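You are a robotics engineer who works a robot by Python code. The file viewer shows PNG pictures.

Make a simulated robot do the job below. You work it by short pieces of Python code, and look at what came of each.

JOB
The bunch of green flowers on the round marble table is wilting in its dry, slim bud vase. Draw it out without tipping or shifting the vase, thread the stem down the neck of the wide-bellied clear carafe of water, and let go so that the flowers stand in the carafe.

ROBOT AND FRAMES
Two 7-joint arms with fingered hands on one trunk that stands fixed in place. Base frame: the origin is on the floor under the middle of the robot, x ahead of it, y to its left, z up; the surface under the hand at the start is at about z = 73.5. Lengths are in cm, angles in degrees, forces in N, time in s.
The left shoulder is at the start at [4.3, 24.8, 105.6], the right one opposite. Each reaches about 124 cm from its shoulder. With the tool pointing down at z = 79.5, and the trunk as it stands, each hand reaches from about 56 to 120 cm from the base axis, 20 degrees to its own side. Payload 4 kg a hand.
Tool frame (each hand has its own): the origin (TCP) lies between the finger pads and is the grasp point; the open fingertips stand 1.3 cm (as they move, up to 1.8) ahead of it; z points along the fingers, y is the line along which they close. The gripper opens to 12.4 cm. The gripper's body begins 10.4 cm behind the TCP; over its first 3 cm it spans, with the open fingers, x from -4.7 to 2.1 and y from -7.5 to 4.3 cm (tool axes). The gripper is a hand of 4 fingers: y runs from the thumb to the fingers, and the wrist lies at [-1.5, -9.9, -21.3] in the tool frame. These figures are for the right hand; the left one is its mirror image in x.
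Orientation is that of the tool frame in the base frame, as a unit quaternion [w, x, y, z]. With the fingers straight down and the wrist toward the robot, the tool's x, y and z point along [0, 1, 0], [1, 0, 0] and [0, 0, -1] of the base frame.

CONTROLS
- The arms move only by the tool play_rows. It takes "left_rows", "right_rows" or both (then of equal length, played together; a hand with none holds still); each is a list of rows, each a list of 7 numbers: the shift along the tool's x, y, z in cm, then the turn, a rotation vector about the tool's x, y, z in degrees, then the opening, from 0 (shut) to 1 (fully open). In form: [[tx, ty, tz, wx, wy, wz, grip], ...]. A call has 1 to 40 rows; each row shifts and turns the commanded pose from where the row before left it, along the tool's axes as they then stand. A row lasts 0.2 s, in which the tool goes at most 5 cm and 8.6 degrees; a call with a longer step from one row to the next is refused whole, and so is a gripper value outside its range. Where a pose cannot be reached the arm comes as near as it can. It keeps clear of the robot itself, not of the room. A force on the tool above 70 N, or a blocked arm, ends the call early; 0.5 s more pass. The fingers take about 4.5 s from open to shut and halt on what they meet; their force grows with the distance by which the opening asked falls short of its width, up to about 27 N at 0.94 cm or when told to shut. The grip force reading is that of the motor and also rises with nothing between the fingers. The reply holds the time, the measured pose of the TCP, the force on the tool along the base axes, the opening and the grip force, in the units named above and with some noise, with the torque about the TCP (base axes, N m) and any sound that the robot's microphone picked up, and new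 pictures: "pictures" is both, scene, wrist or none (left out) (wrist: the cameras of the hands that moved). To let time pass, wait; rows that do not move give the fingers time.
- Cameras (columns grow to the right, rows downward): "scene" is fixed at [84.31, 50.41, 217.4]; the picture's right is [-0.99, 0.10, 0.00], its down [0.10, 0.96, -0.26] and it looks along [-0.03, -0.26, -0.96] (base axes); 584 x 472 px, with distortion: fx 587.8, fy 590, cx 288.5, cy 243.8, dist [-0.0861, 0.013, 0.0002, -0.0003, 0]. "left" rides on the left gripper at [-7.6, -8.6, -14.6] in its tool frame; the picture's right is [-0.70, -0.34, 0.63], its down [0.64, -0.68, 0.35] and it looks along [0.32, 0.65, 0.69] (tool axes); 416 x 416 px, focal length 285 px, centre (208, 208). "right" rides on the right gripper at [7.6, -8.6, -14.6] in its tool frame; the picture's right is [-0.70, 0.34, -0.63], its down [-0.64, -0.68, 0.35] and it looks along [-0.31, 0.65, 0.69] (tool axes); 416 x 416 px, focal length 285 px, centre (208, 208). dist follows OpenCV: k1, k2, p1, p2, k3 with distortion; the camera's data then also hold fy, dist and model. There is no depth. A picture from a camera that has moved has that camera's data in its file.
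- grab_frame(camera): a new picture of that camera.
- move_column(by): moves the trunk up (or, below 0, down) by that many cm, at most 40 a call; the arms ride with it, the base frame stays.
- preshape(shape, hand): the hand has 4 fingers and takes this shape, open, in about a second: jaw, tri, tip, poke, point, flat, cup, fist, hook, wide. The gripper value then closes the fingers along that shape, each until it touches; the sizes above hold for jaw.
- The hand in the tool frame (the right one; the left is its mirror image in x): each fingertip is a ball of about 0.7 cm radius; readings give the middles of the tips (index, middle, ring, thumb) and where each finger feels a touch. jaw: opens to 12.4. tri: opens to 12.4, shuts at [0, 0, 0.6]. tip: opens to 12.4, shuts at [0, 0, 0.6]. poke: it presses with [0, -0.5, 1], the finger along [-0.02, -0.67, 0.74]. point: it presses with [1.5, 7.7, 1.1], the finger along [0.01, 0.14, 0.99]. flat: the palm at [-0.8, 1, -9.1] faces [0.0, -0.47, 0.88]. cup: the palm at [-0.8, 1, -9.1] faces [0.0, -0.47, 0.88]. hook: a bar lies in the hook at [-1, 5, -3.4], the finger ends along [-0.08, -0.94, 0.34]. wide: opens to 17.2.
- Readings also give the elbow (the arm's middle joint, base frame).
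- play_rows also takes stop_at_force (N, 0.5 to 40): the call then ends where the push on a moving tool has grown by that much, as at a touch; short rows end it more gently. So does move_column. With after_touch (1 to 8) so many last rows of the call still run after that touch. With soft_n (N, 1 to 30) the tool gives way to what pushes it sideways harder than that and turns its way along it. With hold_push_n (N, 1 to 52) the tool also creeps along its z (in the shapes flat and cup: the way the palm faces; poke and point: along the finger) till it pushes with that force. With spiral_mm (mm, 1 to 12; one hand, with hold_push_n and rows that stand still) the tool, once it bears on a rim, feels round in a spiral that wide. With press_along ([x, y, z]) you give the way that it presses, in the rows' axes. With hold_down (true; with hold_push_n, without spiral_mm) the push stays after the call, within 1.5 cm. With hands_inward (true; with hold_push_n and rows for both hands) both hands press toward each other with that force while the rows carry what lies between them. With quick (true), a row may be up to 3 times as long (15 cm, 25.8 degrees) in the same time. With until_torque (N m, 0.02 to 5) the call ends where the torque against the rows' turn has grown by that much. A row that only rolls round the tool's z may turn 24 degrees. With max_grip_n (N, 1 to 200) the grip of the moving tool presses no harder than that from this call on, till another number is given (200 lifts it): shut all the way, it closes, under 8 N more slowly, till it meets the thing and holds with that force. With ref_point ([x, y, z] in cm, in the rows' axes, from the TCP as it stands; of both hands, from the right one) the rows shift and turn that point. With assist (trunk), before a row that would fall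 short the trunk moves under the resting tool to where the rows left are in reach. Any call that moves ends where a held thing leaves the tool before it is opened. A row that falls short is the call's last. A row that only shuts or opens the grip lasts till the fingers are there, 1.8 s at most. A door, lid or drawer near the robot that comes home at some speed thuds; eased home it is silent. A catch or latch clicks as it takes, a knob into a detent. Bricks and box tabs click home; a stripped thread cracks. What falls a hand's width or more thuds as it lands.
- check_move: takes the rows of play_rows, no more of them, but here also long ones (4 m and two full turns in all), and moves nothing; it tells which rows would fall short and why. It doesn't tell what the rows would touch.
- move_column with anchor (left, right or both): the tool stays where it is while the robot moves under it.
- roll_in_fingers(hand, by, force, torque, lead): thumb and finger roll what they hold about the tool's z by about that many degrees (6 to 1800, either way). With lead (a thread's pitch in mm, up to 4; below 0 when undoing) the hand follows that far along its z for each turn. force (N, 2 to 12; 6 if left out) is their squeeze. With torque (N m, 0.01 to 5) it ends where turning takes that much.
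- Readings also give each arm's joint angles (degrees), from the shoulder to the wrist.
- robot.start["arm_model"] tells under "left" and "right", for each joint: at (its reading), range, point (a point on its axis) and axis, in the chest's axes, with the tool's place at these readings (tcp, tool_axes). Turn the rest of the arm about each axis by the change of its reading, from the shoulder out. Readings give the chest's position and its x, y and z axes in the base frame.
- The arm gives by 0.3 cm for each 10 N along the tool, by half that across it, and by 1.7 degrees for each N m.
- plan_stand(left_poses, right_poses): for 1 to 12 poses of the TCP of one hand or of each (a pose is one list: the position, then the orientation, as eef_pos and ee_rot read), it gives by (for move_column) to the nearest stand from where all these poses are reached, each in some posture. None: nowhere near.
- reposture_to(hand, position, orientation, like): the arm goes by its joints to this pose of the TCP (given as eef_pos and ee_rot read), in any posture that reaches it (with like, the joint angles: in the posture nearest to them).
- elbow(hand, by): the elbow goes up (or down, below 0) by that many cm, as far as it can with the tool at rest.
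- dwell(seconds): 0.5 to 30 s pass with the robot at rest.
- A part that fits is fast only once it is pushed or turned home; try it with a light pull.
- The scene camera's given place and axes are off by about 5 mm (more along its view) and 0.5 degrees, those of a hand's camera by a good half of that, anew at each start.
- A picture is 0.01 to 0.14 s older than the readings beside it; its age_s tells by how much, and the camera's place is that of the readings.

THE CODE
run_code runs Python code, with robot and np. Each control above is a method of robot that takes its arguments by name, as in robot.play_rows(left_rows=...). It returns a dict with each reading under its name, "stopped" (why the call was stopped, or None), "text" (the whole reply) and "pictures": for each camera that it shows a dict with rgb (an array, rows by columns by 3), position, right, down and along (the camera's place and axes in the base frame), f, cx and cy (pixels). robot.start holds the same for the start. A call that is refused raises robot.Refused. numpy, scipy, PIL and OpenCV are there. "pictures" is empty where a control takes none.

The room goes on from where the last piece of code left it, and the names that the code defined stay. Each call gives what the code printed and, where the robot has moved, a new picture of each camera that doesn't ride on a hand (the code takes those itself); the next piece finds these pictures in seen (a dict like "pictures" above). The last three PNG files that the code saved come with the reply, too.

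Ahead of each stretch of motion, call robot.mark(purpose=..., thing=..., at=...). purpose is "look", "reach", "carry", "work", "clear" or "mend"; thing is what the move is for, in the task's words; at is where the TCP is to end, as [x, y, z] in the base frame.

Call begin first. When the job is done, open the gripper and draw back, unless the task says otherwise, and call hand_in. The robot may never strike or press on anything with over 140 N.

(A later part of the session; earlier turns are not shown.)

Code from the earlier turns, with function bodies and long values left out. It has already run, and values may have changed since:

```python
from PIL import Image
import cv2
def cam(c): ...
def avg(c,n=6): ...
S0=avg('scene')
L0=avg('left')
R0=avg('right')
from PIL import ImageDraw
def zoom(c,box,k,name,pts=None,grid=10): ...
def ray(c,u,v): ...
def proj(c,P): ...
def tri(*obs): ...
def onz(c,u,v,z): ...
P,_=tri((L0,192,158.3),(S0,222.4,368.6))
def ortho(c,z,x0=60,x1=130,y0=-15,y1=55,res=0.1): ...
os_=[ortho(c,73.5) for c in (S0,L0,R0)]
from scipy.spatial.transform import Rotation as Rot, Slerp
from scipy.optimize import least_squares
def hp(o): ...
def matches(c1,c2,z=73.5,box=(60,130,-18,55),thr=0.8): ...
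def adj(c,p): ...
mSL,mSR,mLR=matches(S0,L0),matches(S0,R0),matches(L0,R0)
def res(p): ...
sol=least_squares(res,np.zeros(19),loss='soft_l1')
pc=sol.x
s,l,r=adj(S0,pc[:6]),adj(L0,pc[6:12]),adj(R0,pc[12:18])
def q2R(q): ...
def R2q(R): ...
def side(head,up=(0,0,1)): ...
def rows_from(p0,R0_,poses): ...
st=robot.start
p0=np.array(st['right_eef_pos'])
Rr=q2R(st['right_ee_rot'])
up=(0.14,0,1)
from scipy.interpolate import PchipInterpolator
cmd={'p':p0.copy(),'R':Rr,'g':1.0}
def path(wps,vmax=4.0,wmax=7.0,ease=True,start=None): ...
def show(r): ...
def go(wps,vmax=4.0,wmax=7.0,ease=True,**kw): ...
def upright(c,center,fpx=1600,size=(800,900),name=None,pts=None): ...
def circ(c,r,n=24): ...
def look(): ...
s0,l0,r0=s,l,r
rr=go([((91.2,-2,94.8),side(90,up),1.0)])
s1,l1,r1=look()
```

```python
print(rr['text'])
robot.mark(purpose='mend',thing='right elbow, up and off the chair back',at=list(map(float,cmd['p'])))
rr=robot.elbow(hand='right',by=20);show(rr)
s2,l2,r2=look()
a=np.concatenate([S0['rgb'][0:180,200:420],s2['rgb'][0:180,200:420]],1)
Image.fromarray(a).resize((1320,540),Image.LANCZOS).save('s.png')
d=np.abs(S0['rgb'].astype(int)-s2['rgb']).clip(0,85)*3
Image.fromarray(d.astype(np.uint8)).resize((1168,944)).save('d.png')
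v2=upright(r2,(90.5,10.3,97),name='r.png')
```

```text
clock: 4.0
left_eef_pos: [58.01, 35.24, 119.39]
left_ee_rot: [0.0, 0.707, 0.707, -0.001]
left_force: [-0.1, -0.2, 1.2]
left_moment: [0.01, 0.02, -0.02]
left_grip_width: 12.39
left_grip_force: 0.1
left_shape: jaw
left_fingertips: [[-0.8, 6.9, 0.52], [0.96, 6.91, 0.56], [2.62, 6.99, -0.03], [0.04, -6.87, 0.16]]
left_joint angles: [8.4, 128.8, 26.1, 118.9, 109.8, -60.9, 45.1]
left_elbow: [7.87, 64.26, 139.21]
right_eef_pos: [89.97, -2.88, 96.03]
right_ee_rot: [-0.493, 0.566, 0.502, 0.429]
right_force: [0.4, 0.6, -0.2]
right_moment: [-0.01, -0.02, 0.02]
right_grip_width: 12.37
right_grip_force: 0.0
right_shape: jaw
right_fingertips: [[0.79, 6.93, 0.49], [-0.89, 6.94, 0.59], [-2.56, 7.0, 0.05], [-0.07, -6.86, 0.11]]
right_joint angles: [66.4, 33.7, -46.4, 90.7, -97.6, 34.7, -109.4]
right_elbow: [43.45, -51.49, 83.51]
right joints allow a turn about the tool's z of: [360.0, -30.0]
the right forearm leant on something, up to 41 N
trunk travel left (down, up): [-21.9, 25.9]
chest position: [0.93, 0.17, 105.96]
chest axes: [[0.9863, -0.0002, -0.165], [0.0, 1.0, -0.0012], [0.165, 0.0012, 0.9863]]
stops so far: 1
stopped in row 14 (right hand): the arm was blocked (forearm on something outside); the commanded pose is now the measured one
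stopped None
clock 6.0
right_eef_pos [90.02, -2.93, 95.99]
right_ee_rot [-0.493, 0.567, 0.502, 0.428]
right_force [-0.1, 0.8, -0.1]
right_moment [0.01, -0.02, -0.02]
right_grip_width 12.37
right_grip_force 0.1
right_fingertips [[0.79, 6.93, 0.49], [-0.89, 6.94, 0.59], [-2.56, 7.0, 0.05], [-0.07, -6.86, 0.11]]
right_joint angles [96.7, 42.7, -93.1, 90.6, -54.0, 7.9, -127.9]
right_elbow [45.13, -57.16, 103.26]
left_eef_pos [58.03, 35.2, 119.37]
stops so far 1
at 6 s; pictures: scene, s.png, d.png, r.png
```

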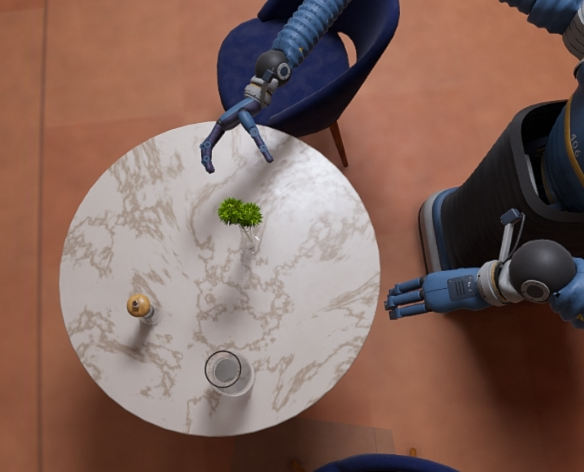

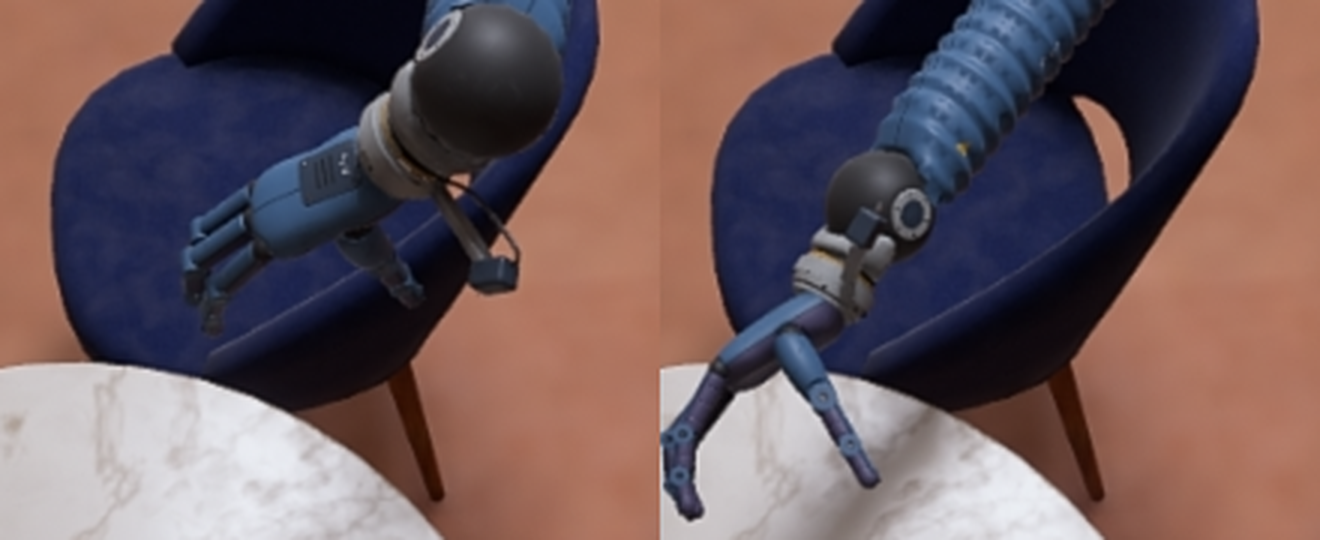

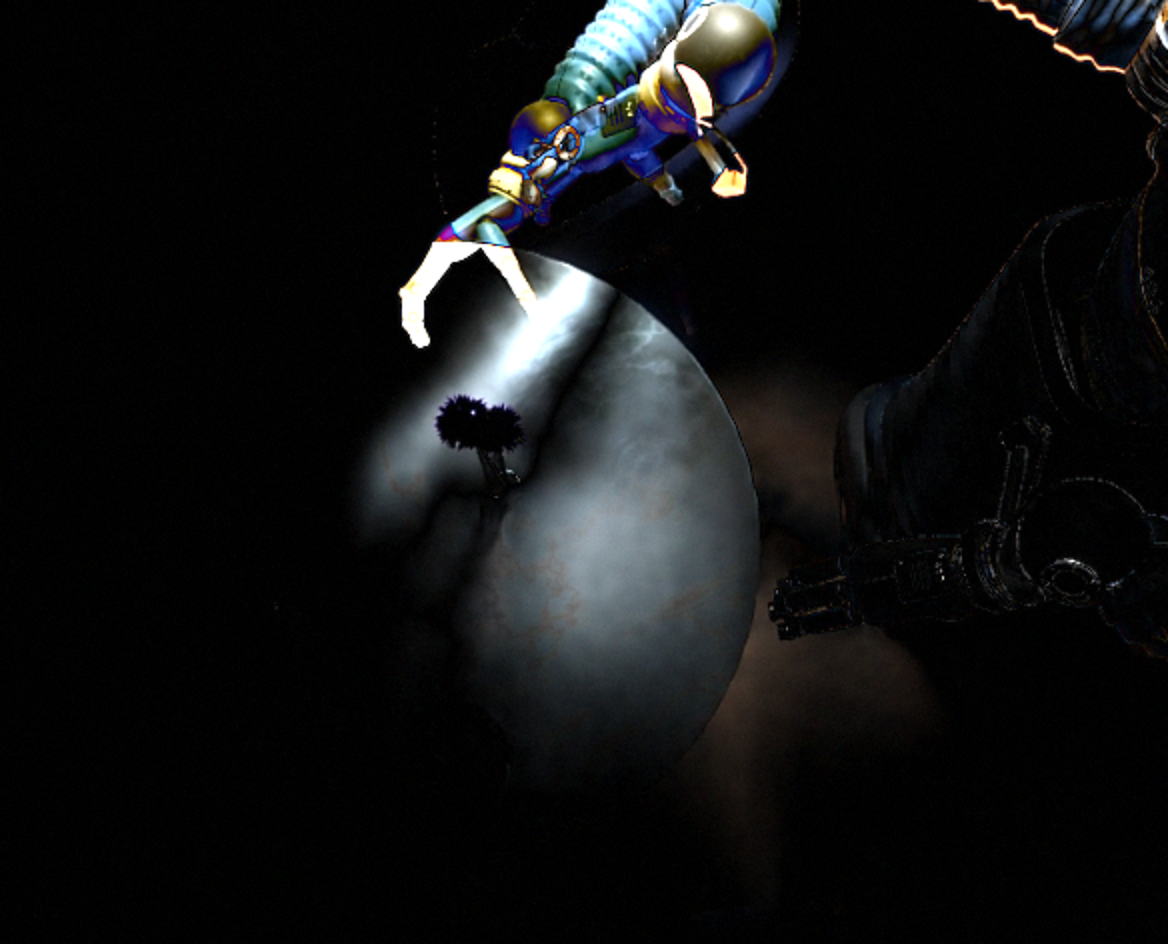

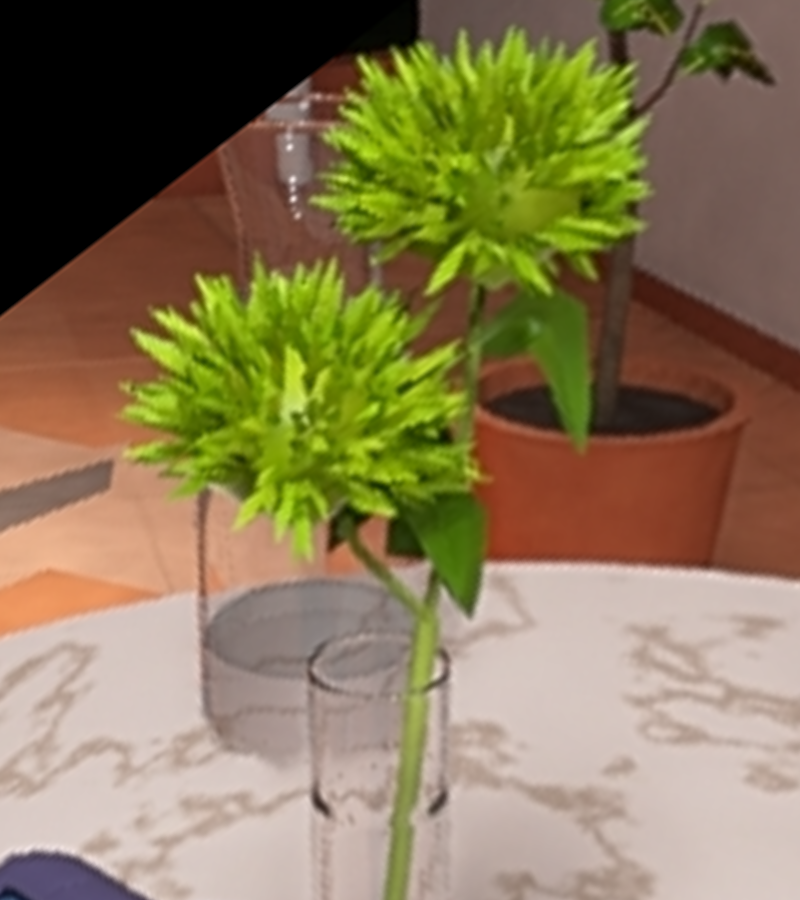

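```python
def ony(c,u,v,y):
    o,d=ray(c,u,v);return o+d*(y-o[1])/d[1]
def profile(c,name,y=10.4,x0=83,x1=99,z0=87,z1=107,k=50):
    X,Z=np.meshgrid(np.arange(x0,x1,1/k),np.arange(z1,z0,-1/k))
    uv=proj(c,np.stack([X.ravel(),np.full(X.size,y),Z.ravel()],1)).astype(np.float32)
    im=Image.fromarray(cv2.remap(c['rgb'],uv[:,0].reshape(X.shape),uv[:,1].reshape(X.shape),cv2.INTER_CUBIC));d=ImageDraw.Draw(im)
    for x in range(x0,x1):
        d.text(((x-x0)*k,2),str(x),fill='white')
        for z in range(z0,z1):d.ellipse([(x-x0)*k-1,(z1-z)*k-1,(x-x0)*k+1,(z1-z)*k+1],fill='blue')
    for z in range(z0,z1):d.text((4,(z1-z)*k-5),str(z),fill='white')
    im.save(name)
profile(r2,'p.png')
print('A',tri((l0,324,22),(r0,65,30),(s0,231,210.5),(v2,485,162)))
print('B',tri((l0,348,47),(r0,32,72),(s0,249,214),(v2,300,405)))
print('rim',tri((l0,350.7,67.3),(r0,33,97),(v2,379,664)))
print('water',tri((l0,246.3,196.8),(s0,232,373.5),(v2,328,630)))
vc=upright(r2,(96.4,42.2,86),fpx=1900,name='c.png',pts=np.r_[circ((96.42,42.17,98.33),3.5),circ((96.42,42.17,77.3),4.7),circ((96.42,42.17,73.6),5)])
vl=upright(l2,(96.4,42.2,86),fpx=1900,name='l.png',pts=np.r_[circ((96.42,42.17,98.33),3.5),circ((96.42,42.17,93),2.6),circ((96.42,42.17,77.3),4.7),circ((96.42,42.17,73.6),5)])
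```

```text
A (array([ 91.87,  10.47, 101.91]), array([0.13, 0.21, 0.06, 0.34]))
B (array([88.36, 10.25, 97.85]), array([0.17, 0.18, 0.06, 0.34]))
rim (array([89.91, 10.28, 92.54]), array([0.17, 0.07, 0.24]))
water (array([96.54, 42.18, 77.47]), array([0.44, 0.21, 0.56]))
at 6 s; pictures: p.png, c.png, l.png
```

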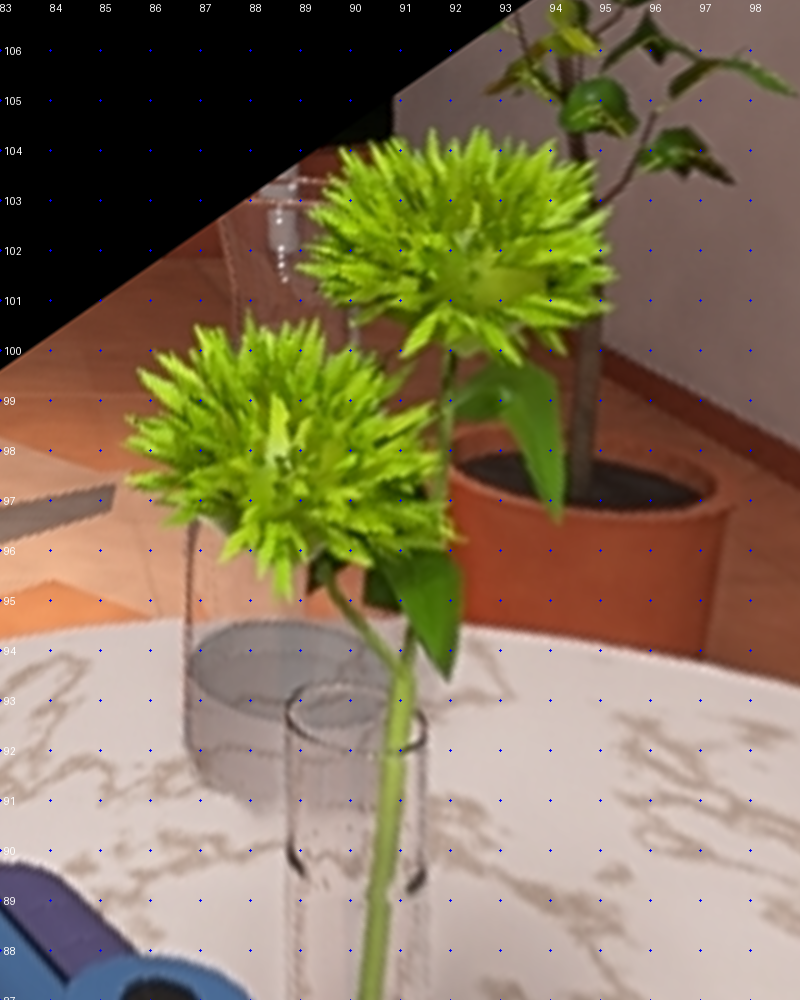

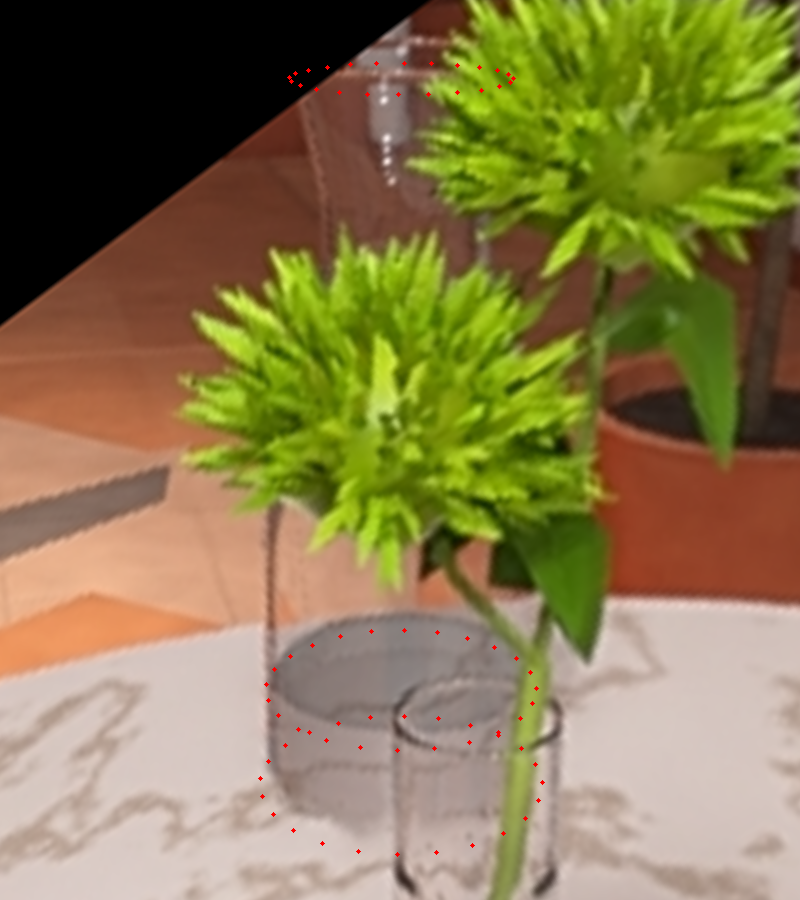

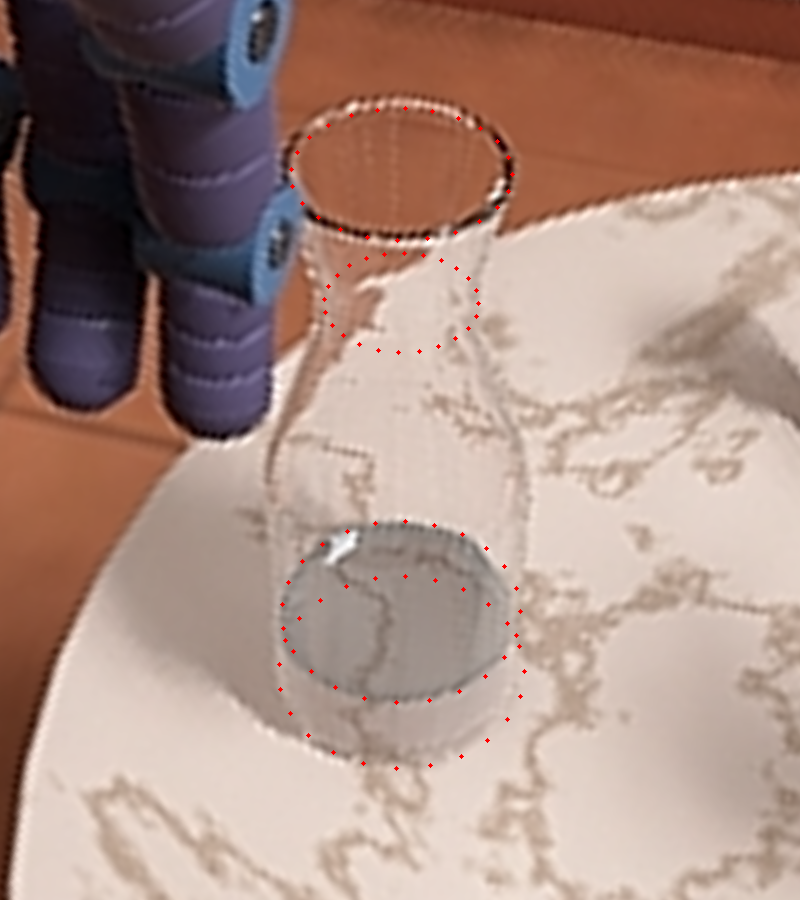

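```python
R2=avg('right');L2=avg('left')
def back(v,c,u,w):
    o,d=ray(v,u,w);return proj(c,o+d*30)[0]
obs2={'A':back(v2,r2,485,162),'B':back(v2,r2,300,405),'rim':back(v2,r2,379,664),'water':back(vc,r2,405,672),'crim':back(vc,r2,404,57)}
feat={'A':[(1,324,22),(2,65,30),(0,231,210.5)],'B':[(1,348,47),(2,32,72),(0,249,214)],'rim':[(1,350.7,67.3),(2,33,97)],'water':[(1,246.3,196.8)],'crim':[(1,192,158.3),(0,222.4,368.6)]}
for k in feat: feat[k].append((3,*obs2[k]))
feat['end']=[(1,375,121),(2,5.5,164),(0,252,242)];feat['base']=[(1,373.8,124.5),(2,8,165),(0,249,243.8)]
mSR2=matches(s0,r2,73.6,(85,135,-18,55),0.7);mRR2=matches(r0,r2,73.6,(85,135,-18,55),0.7);print(len(mSR2),len(mRR2))
def cams(p): return [adj(S0,p[:6]),adj(L0,p[6:12]),adj(R0,p[12:18]),adj(adj(R2,p[12:18]),p[19:25])]
def res2(p):
    C=cams(p);z=73.5+p[18];o=[]
    for a,b,m,sg in((0,1,mSL[::3],.1),(0,2,mSR[::2],.1),(1,2,mLR,.1),(0,3,mSR2,.15),(2,3,mRR2,.15)):
        for u1,u2,_ in m:o+=list((onz(C[a],*u1,z)-onz(C[b],*u2,z))[:2]/sg)
    for k,f in feat.items():
        rs=[ray(C[i],u,v) for i,u,v in f];A=sum(np.eye(3)-np.outer(d,d) for _,d in rs);b=sum((np.eye(3)-np.outer(d,d))@o_ for o_,d in rs);P=np.linalg.solve(A,b)
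        for o_,d in rs:o+=list(np.cross(P-o_,d)/(0.12 if k in'AB' else 0.07))
    o+=list(p/np.array([.3,.3,.6,.3,.3,.3]+[.17,.17,.3,.17,.17,.17]*2+[.3]+[.04,.04,.04,.08,.08,.08]))
    return np.array(o)
sol=least_squares(res2,np.r_[pc[:19],np.zeros(6)],loss='soft_l1');pc2=sol.x;print(pc2.round(2),np.std(sol.fun))
C=cams(pc2);F={}
for k,f in feat.items():
    F[k],e=tri(*[(C[i],u,v) for i,u,v in f]);print(k,F[k],e)
profile(C[3],'p.png',y=F['A'][1])
robot.mark(purpose='reach',thing='bunch of green flowers',at=[91.3,9.9,101.9])
rr=robot.preshape(shape='tri',hand='right');show(rr)
Image.fromarray(cam('right')['rgb']).resize((832,832),Image.LANCZOS).save('r2.png')
```

```text
56 0
[ 0.11 -0.08 -0.72  0.08  0.08  0.26 -0.02 -0.16 -0.04  0.1   0.03  0.24
  0.22  0.08 -0.04  0.05  0.43 -0.26  0.15  0.01  0.02 -0.   -0.06  0.07
 -0.03] 0.3544875620091156
A [ 92.02  10.19 101.86] [0.08 0.12 0.01 0.07]
B [88.5   9.97 97.78] [0.1  0.12 0.03 0.11]
rim [90.04 10.   92.47] [0.03 0.05 0.02]
water [96.58 42.17 77.23] [0.06 0.06]
crim [96.59 41.99 98.52] [0.03 0.03 0.03]
end [89.16 10.04 76.23] [0.12 0.1  0.1 ]
base [90.01 10.09 74.48] [0.05 0.01 0.05]
stopped None
clock 7.0
right_eef_pos [90.01, -2.92, 96.03]
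right_ee_rot [-0.493, 0.567, 0.502, 0.428]
right_force [-0.2, 0.9, -0.5]
right_moment [0.0, -0.01, 0.01]
right_grip_width 12.38
right_grip_force 0.1
right_fingertips [[0.93, 6.94, 0.53], [-0.89, 6.94, 0.59], [-2.38, -1.11, -6.04], [-0.07, -6.86, 0.11]]
right_joint angles [96.8, 42.7, -93.2, 90.6, -54.1, 7.9, -127.8]
right_elbow [45.13, -57.16, 103.26]
left_eef_pos [58.02, 35.21, 119.38]
stops so far 1
at 7 s; pictures: scene, p.png, r2.png
```

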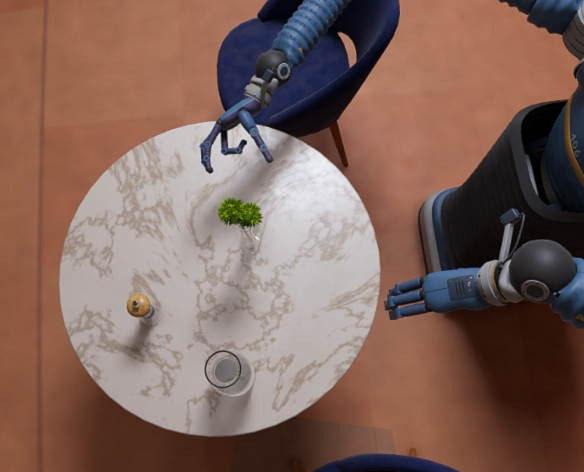

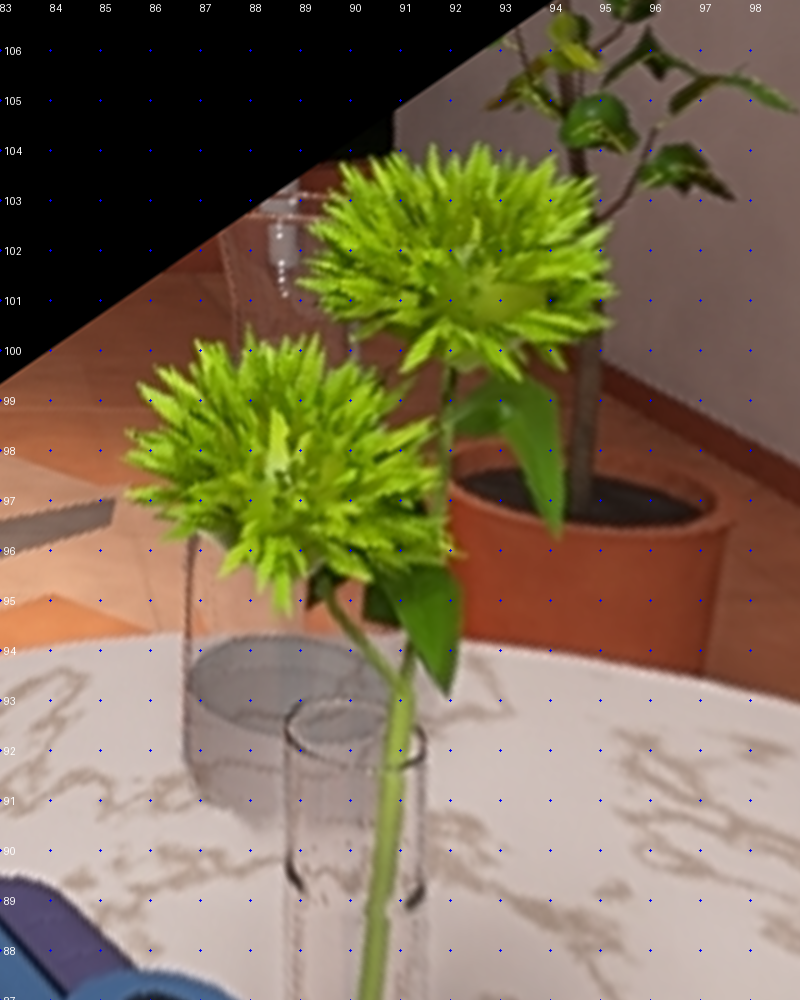

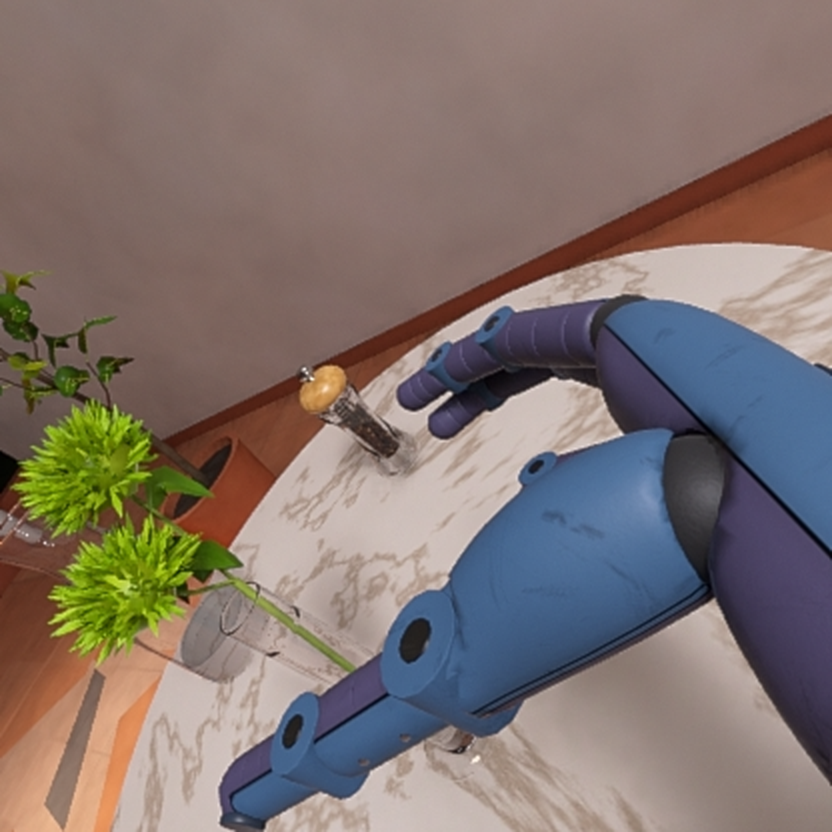

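```python
pc=pc2
robot.mark(purpose='reach',thing='bunch of green flowers',at=[91.5,9.8,101.75])
rr=go([((91.5,5.5,101.75),side(90),0.82)],vmax=2.5)
s3,l3,r3=look()
profile(r3,'p.png',y=10.2)
Image.fromarray(r3['rgb']).resize((832,832),Image.LANCZOS).save('r2.png')
vl3=upright(l3,(90.5,10.2,92),fpx=1700,name='l.png')
```

```text
6 rows
stopped None
clock 9.5
right_eef_pos [91.41, 5.51, 101.78]
right_ee_rot [-0.499, 0.503, 0.499, 0.499]
right_force [0.0, 0.2, -0.3]
right_moment [0.0, 0.01, 0.02]
right_grip_width 10.28
right_grip_force 0.0
right_fingertips [[0.9, 5.83, 0.47], [-0.94, 5.95, 0.49], [-2.39, -0.98, -6.65], [0.1, -5.87, 0.44]]
right_joint angles [93.0, 35.1, -85.7, 87.7, -55.8, 0.7, -129.5]
right_elbow [49.03, -51.85, 101.07]
left_eef_pos [58.02, 35.22, 119.37]
right joints allow a turn about the tool's z of [360.0, -20.0]
stops so far 1
at 10 s; pictures: scene, p.png, r2.png, l.png
```

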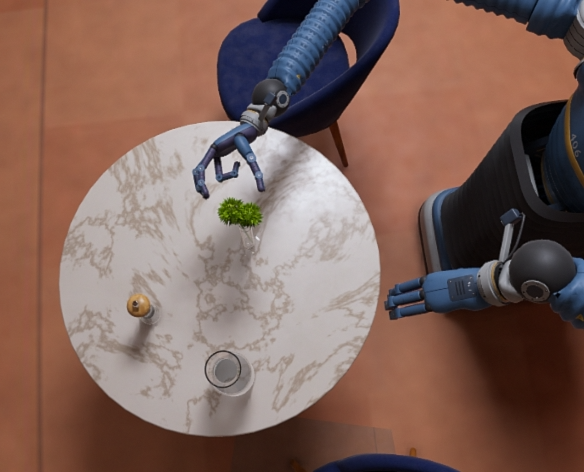

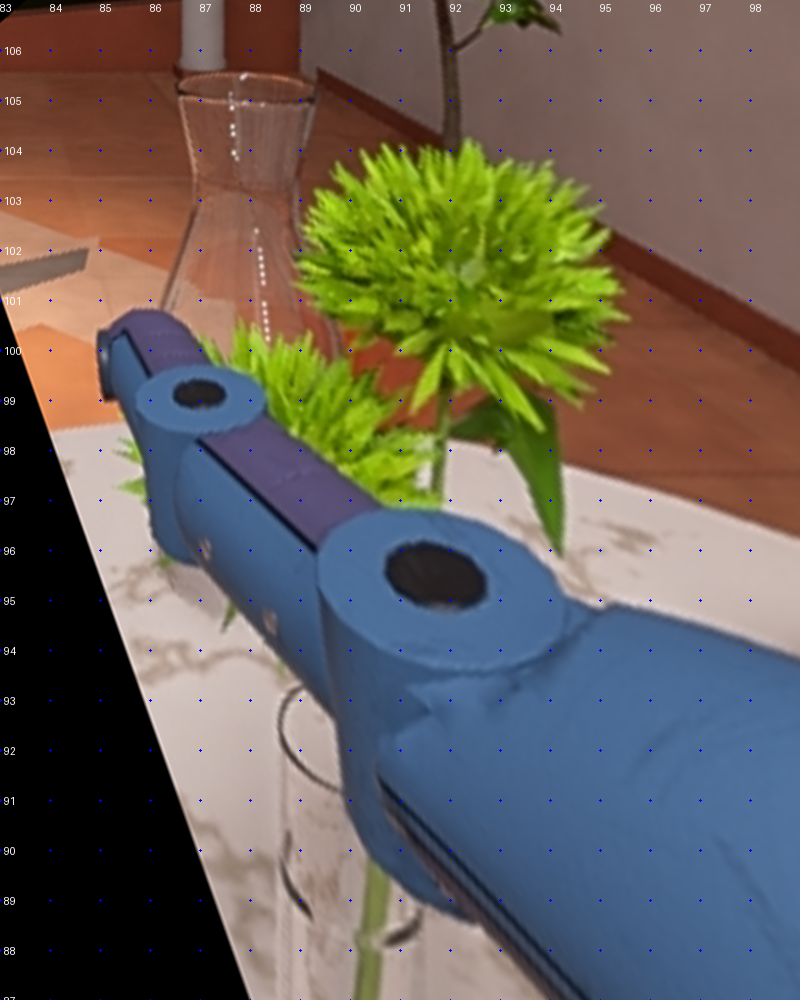

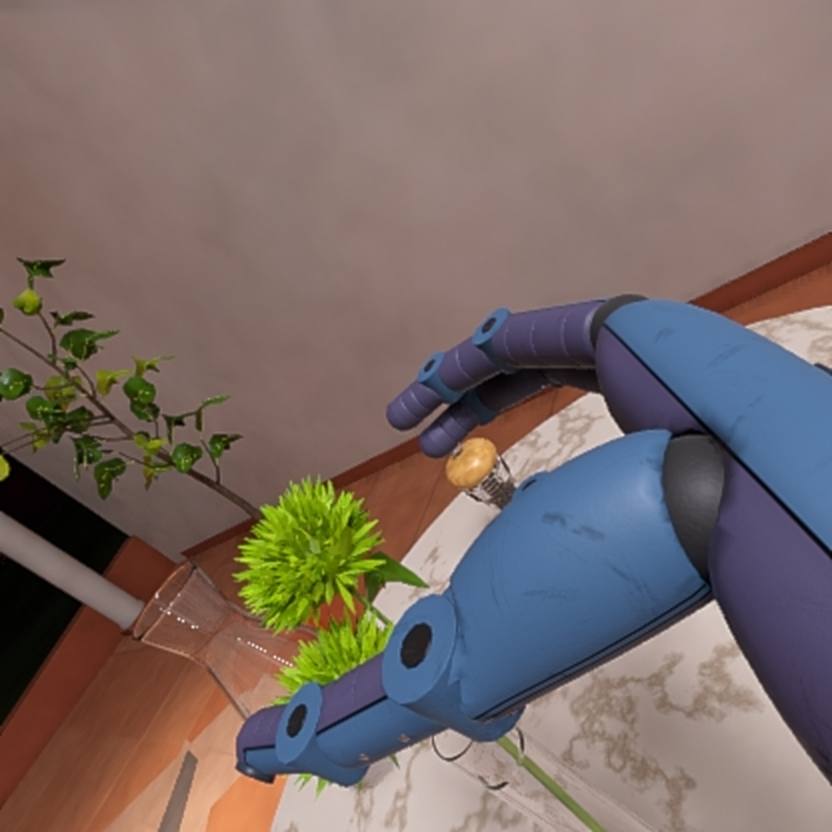

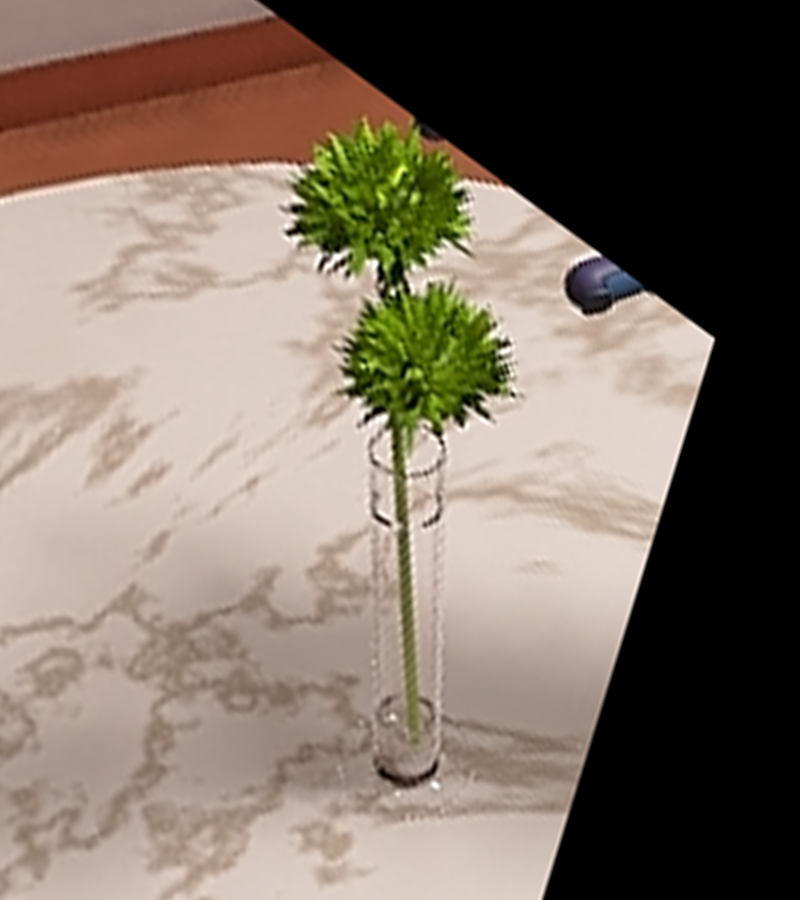

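```python
def tips(r): return np.array(r['right_eef_pos'])+q2R(r['right_ee_rot']).apply(np.array(r['right_fingertips']))
T=tips(rr);print(T, proj(vl3,T))
zoom(s3,(180,150,290,260),8,'s.png',pts=proj(s3,np.r_[T,circ(F['A'],3.1),[F['A']],[F['B']]]))
v3=upright(r3,(96.5,42,92),fpx=2500,name='c.png',pts=np.r_[circ(F['crim'],3.6),circ((96.59,42,93.3),2.6)])
print('A',tri((vl3,379,200),(r3,*proj(r3,np.array([92.2,10.2,101.5]))[0]),(C[2],65,30),(C[3],*obs2['A'])))
```

```text
[[ 97.2453901    5.96021888 102.65482878]
 [ 97.35809338   5.97239241 100.81429903]
 [ 90.39389019  -1.14550657  99.42060323]
 [ 85.54225117   5.97391883 101.90166766]] [[435.72323543  76.93172159]
 [433.40764915 120.31183767]
 [699.07910257 210.91016656]
 [588.4404651  281.946669  ]]
A (array([ 92.15,  10.25, 101.72]), array([0.13, 0.22, 0.12, 0.13]))
at 10 s; pictures: s.png, c.png
```

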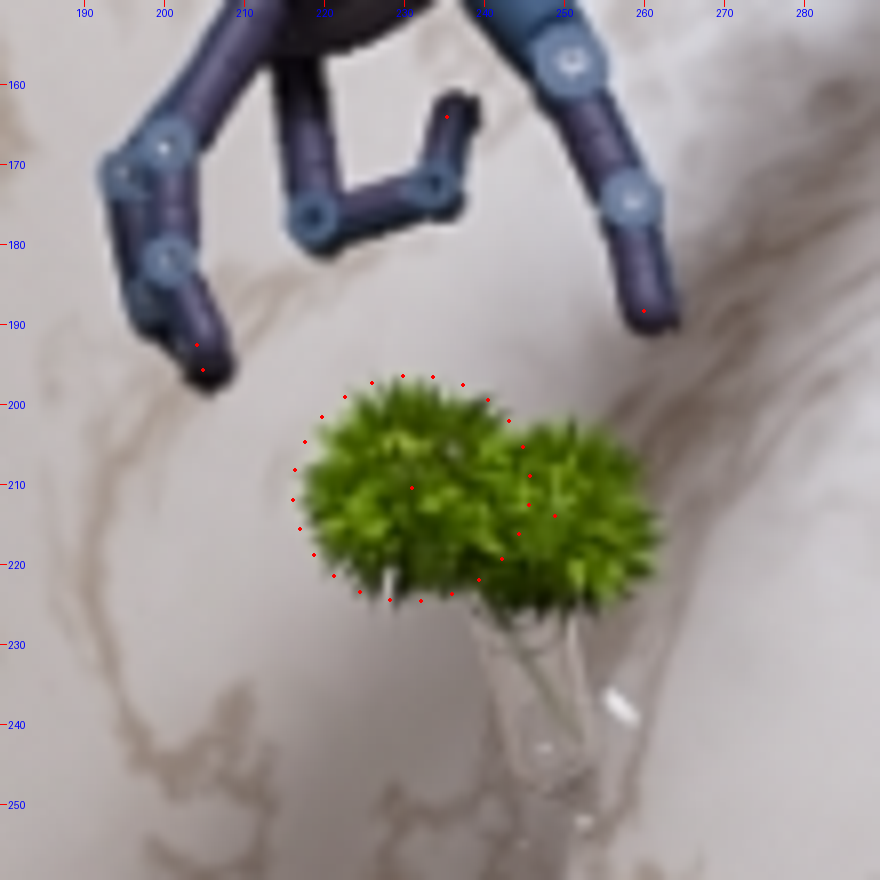

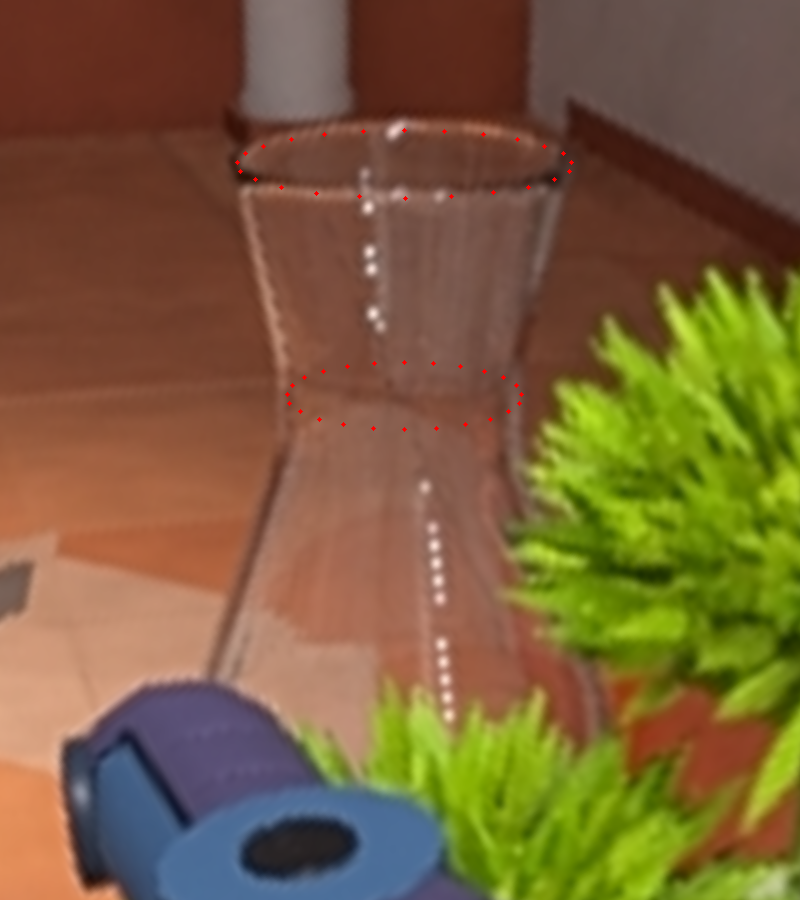

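```python
robot.mark(purpose='reach',thing='bunch of green flowers',at=[91.55,9.75,101.7])
rr=go([((91.55,9.75,101.7),side(90),0.69)],vmax=1.5)
g=[0.65,0.61,0.58,0.55,0.52,0.49,0.46,0.43,0.40,0.38,0.38,0.38]
rr=robot.play_rows(right_rows=[[0,0,0,0,0,0,k] for k in g],max_grip_n=4);cmd['g']=g[-1];show(rr)
s4,l4,r4=look()
zoom(s4,(190,170,290,260),8,'s.png',pts=proj(s4,tips(rr)))
Image.fromarray(r4['rgb']).resize((832,832),Image.LANCZOS).save('r2.png')
vl4=upright(l4,(90.5,10.2,92),fpx=1700,name='l.png')
```

```text
4 rows
stopped None
clock 10.8
right_eef_pos [91.38, 9.42, 101.74]
right_ee_rot [-0.499, 0.503, 0.499, 0.499]
right_force [1.3, 0.0, 1.1]
right_moment [0.0, 0.0, 0.01]
right_grip_width 8.73
right_grip_force 0.0
right_fingertips [[0.89, 5.01, 0.52], [-0.92, 5.05, 0.44], [-2.39, -0.98, -6.65], [0.01, -5.31, 0.64]]
right_joint angles [96.8, 31.9, -91.4, 86.7, -54.3, -3.5, -127.7]
right_elbow [50.65, -49.09, 103.43]
left_eef_pos [58.03, 35.21, 119.36]
right joints allow a turn about the tool's z of [360.0, -30.0]
stops so far 1
stopped None
clock 15.6
right_eef_pos [91.37, 9.41, 101.75]
right_ee_rot [-0.499, 0.503, 0.499, 0.499]
right_force [0.0, -0.1, 0.2]
right_moment [0.04, -0.01, 0.01]
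right_grip_width 4.8
right_grip_force 0.0
right_fingertips [[0.88, 3.0, 0.48], [-0.87, 3.1, 0.44], [-2.39, -0.98, -6.65], [-0.03, -3.14, 0.71]]
right_joint angles [96.9, 31.9, -91.5, 86.7, -54.2, -3.5, -127.7]
right_elbow [50.65, -49.09, 103.43]
left_eef_pos [58.02, 35.23, 119.36]
left_mean force [-0.01, -0.18, -0.02]
right_mean force [0.01, -0.04, 0.09]
right joints allow a turn about the tool's z of [360.0, -30.0]
stops so far 1
at 16 s; pictures: scene, s.png, r2.png, l.png
```

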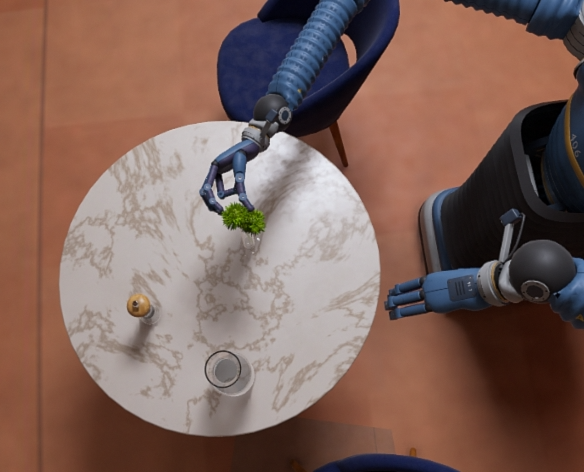

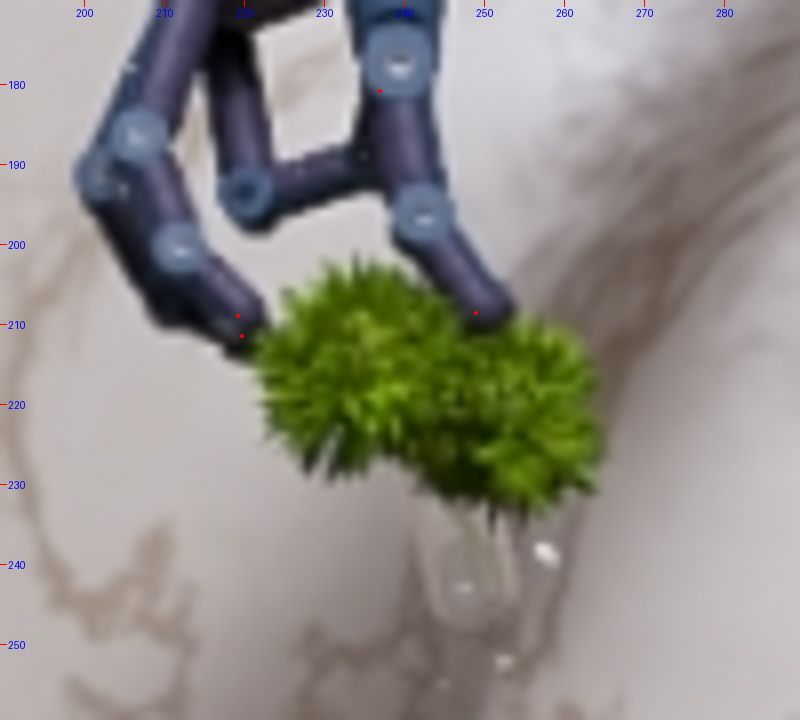

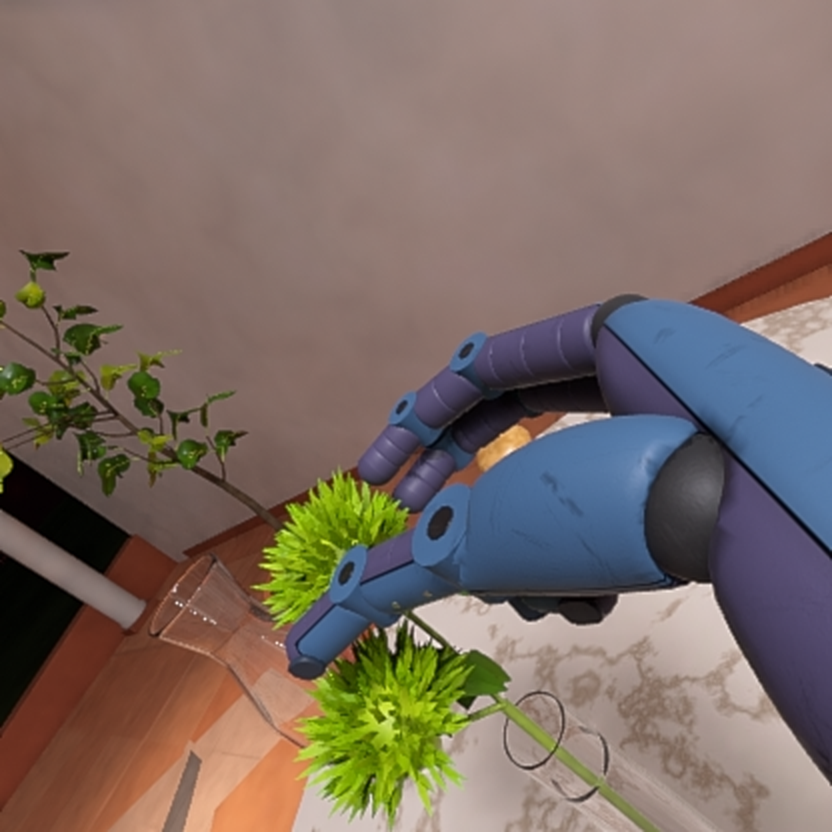

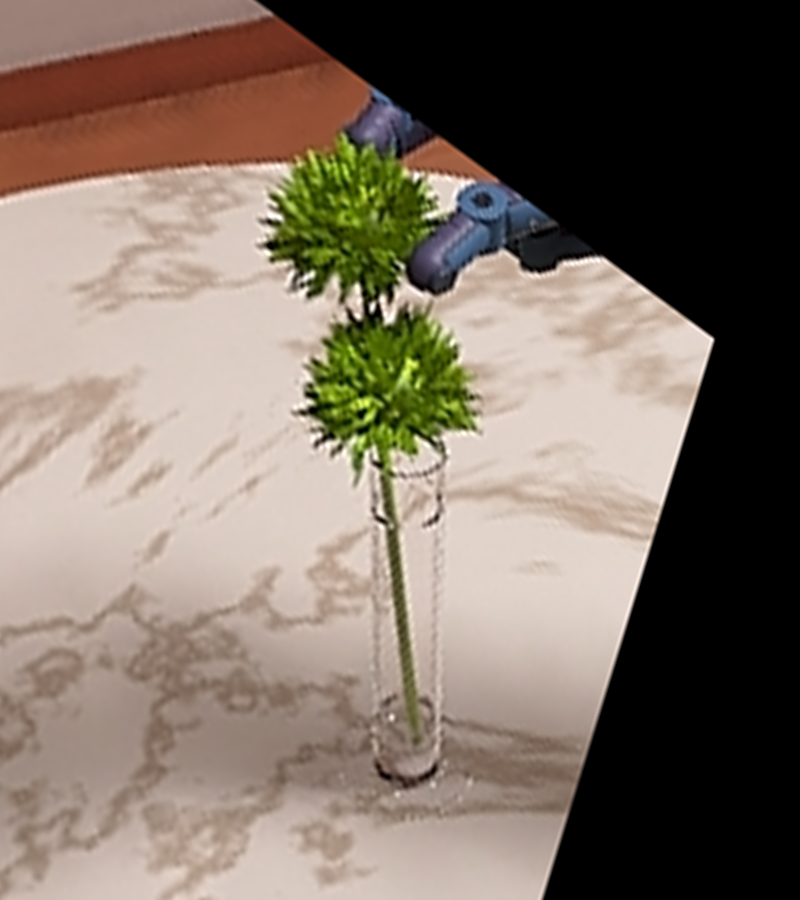

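```python
print(rr['text'])
T=tips(rr);print(T)
A4,e=tri((vl4,352,222),(s4,235,215.3),(r4,168,275));print('A',A4,e)
B4,e=tri((vl4,390,385),(s4,251.8,221),(r4,193,362));print('B',B4,e)
print(np.linalg.norm((T-A4)[:,:2],axis=1))
v4=upright(r4,(90.5,11,98),fpx=1100,name='r.png',pts=np.r_[T,circ(A4,2.9)])
zoom(s4,(205,185,285,265),12,'s.png',pts=proj(s4,np.r_[T,circ(A4,2.9),[A4]]))
upright(l4,(90.5,10.2,99),fpx=3000,name='l.png',pts=np.r_[T,circ(A4,2.9),[A4]]);
```

```text
clock: 15.6
left_eef_pos: [58.02, 35.23, 119.36]
left_ee_rot: [0.0, 0.707, 0.707, -0.001]
left_force: [-0.6, 0.7, 0.0]
left_mean force: [-0.01, -0.18, -0.02]
left_moment: [0.01, 0.03, 0.0]
left_grip_width: 12.39
left_grip_force: 0.0
left_shape: jaw
left_fingertips: [[-0.8, 6.9, 0.52], [0.96, 6.91, 0.56], [2.62, 6.99, -0.03], [0.04, -6.87, 0.16]]
left_joint angles: [8.4, 128.9, 26.1, 119.0, 109.8, -60.9, 45.2]
left_elbow: [7.87, 64.26, 139.21]
right_eef_pos: [91.37, 9.41, 101.75]
right_ee_rot: [-0.499, 0.503, 0.499, 0.499]
right_force: [0.0, -0.1, 0.2]
right_mean force: [0.01, -0.04, 0.09]
right_moment: [0.04, -0.01, 0.01]
right_grip_width: 4.8
right_grip_force: 0.0
right_shape: tri
right_fingertips: [[0.88, 3.0, 0.48], [-0.87, 3.1, 0.44], [-2.39, -0.98, -6.65], [-0.03, -3.14, 0.71]]
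right_joint angles: [96.9, 31.9, -91.5, 86.7, -54.2, -3.5, -127.7]
right_elbow: [50.65, -49.09, 103.43]
right joints allow a turn about the tool's z of: [360.0, -30.0]
trunk travel left (down, up): [-21.9, 25.9]
chest position: [0.97, 0.2, 105.96]
chest axes: [[0.9862, -0.0003, -0.1654], [0.0, 1.0, -0.0015], [0.1654, 0.0015, 0.9862]]
stops so far: 1
[[ 94.37539514   9.88148138 102.61608625]
 [ 94.46821994   9.83409531 100.86587537]
 [ 90.35389019   2.75449343  99.39060323]
 [ 88.23276429  10.13245385 101.72968956]]
A [ 91.36  11.42 101.9 ] [0.1  0.11 0.09]
B [87.93 11.58 97.52] [0.13 0.11 0.22]
[3.38521009 3.48943045 8.72371831 3.38191932]
at 16 s; pictures: r.png, s.png, l.png
```

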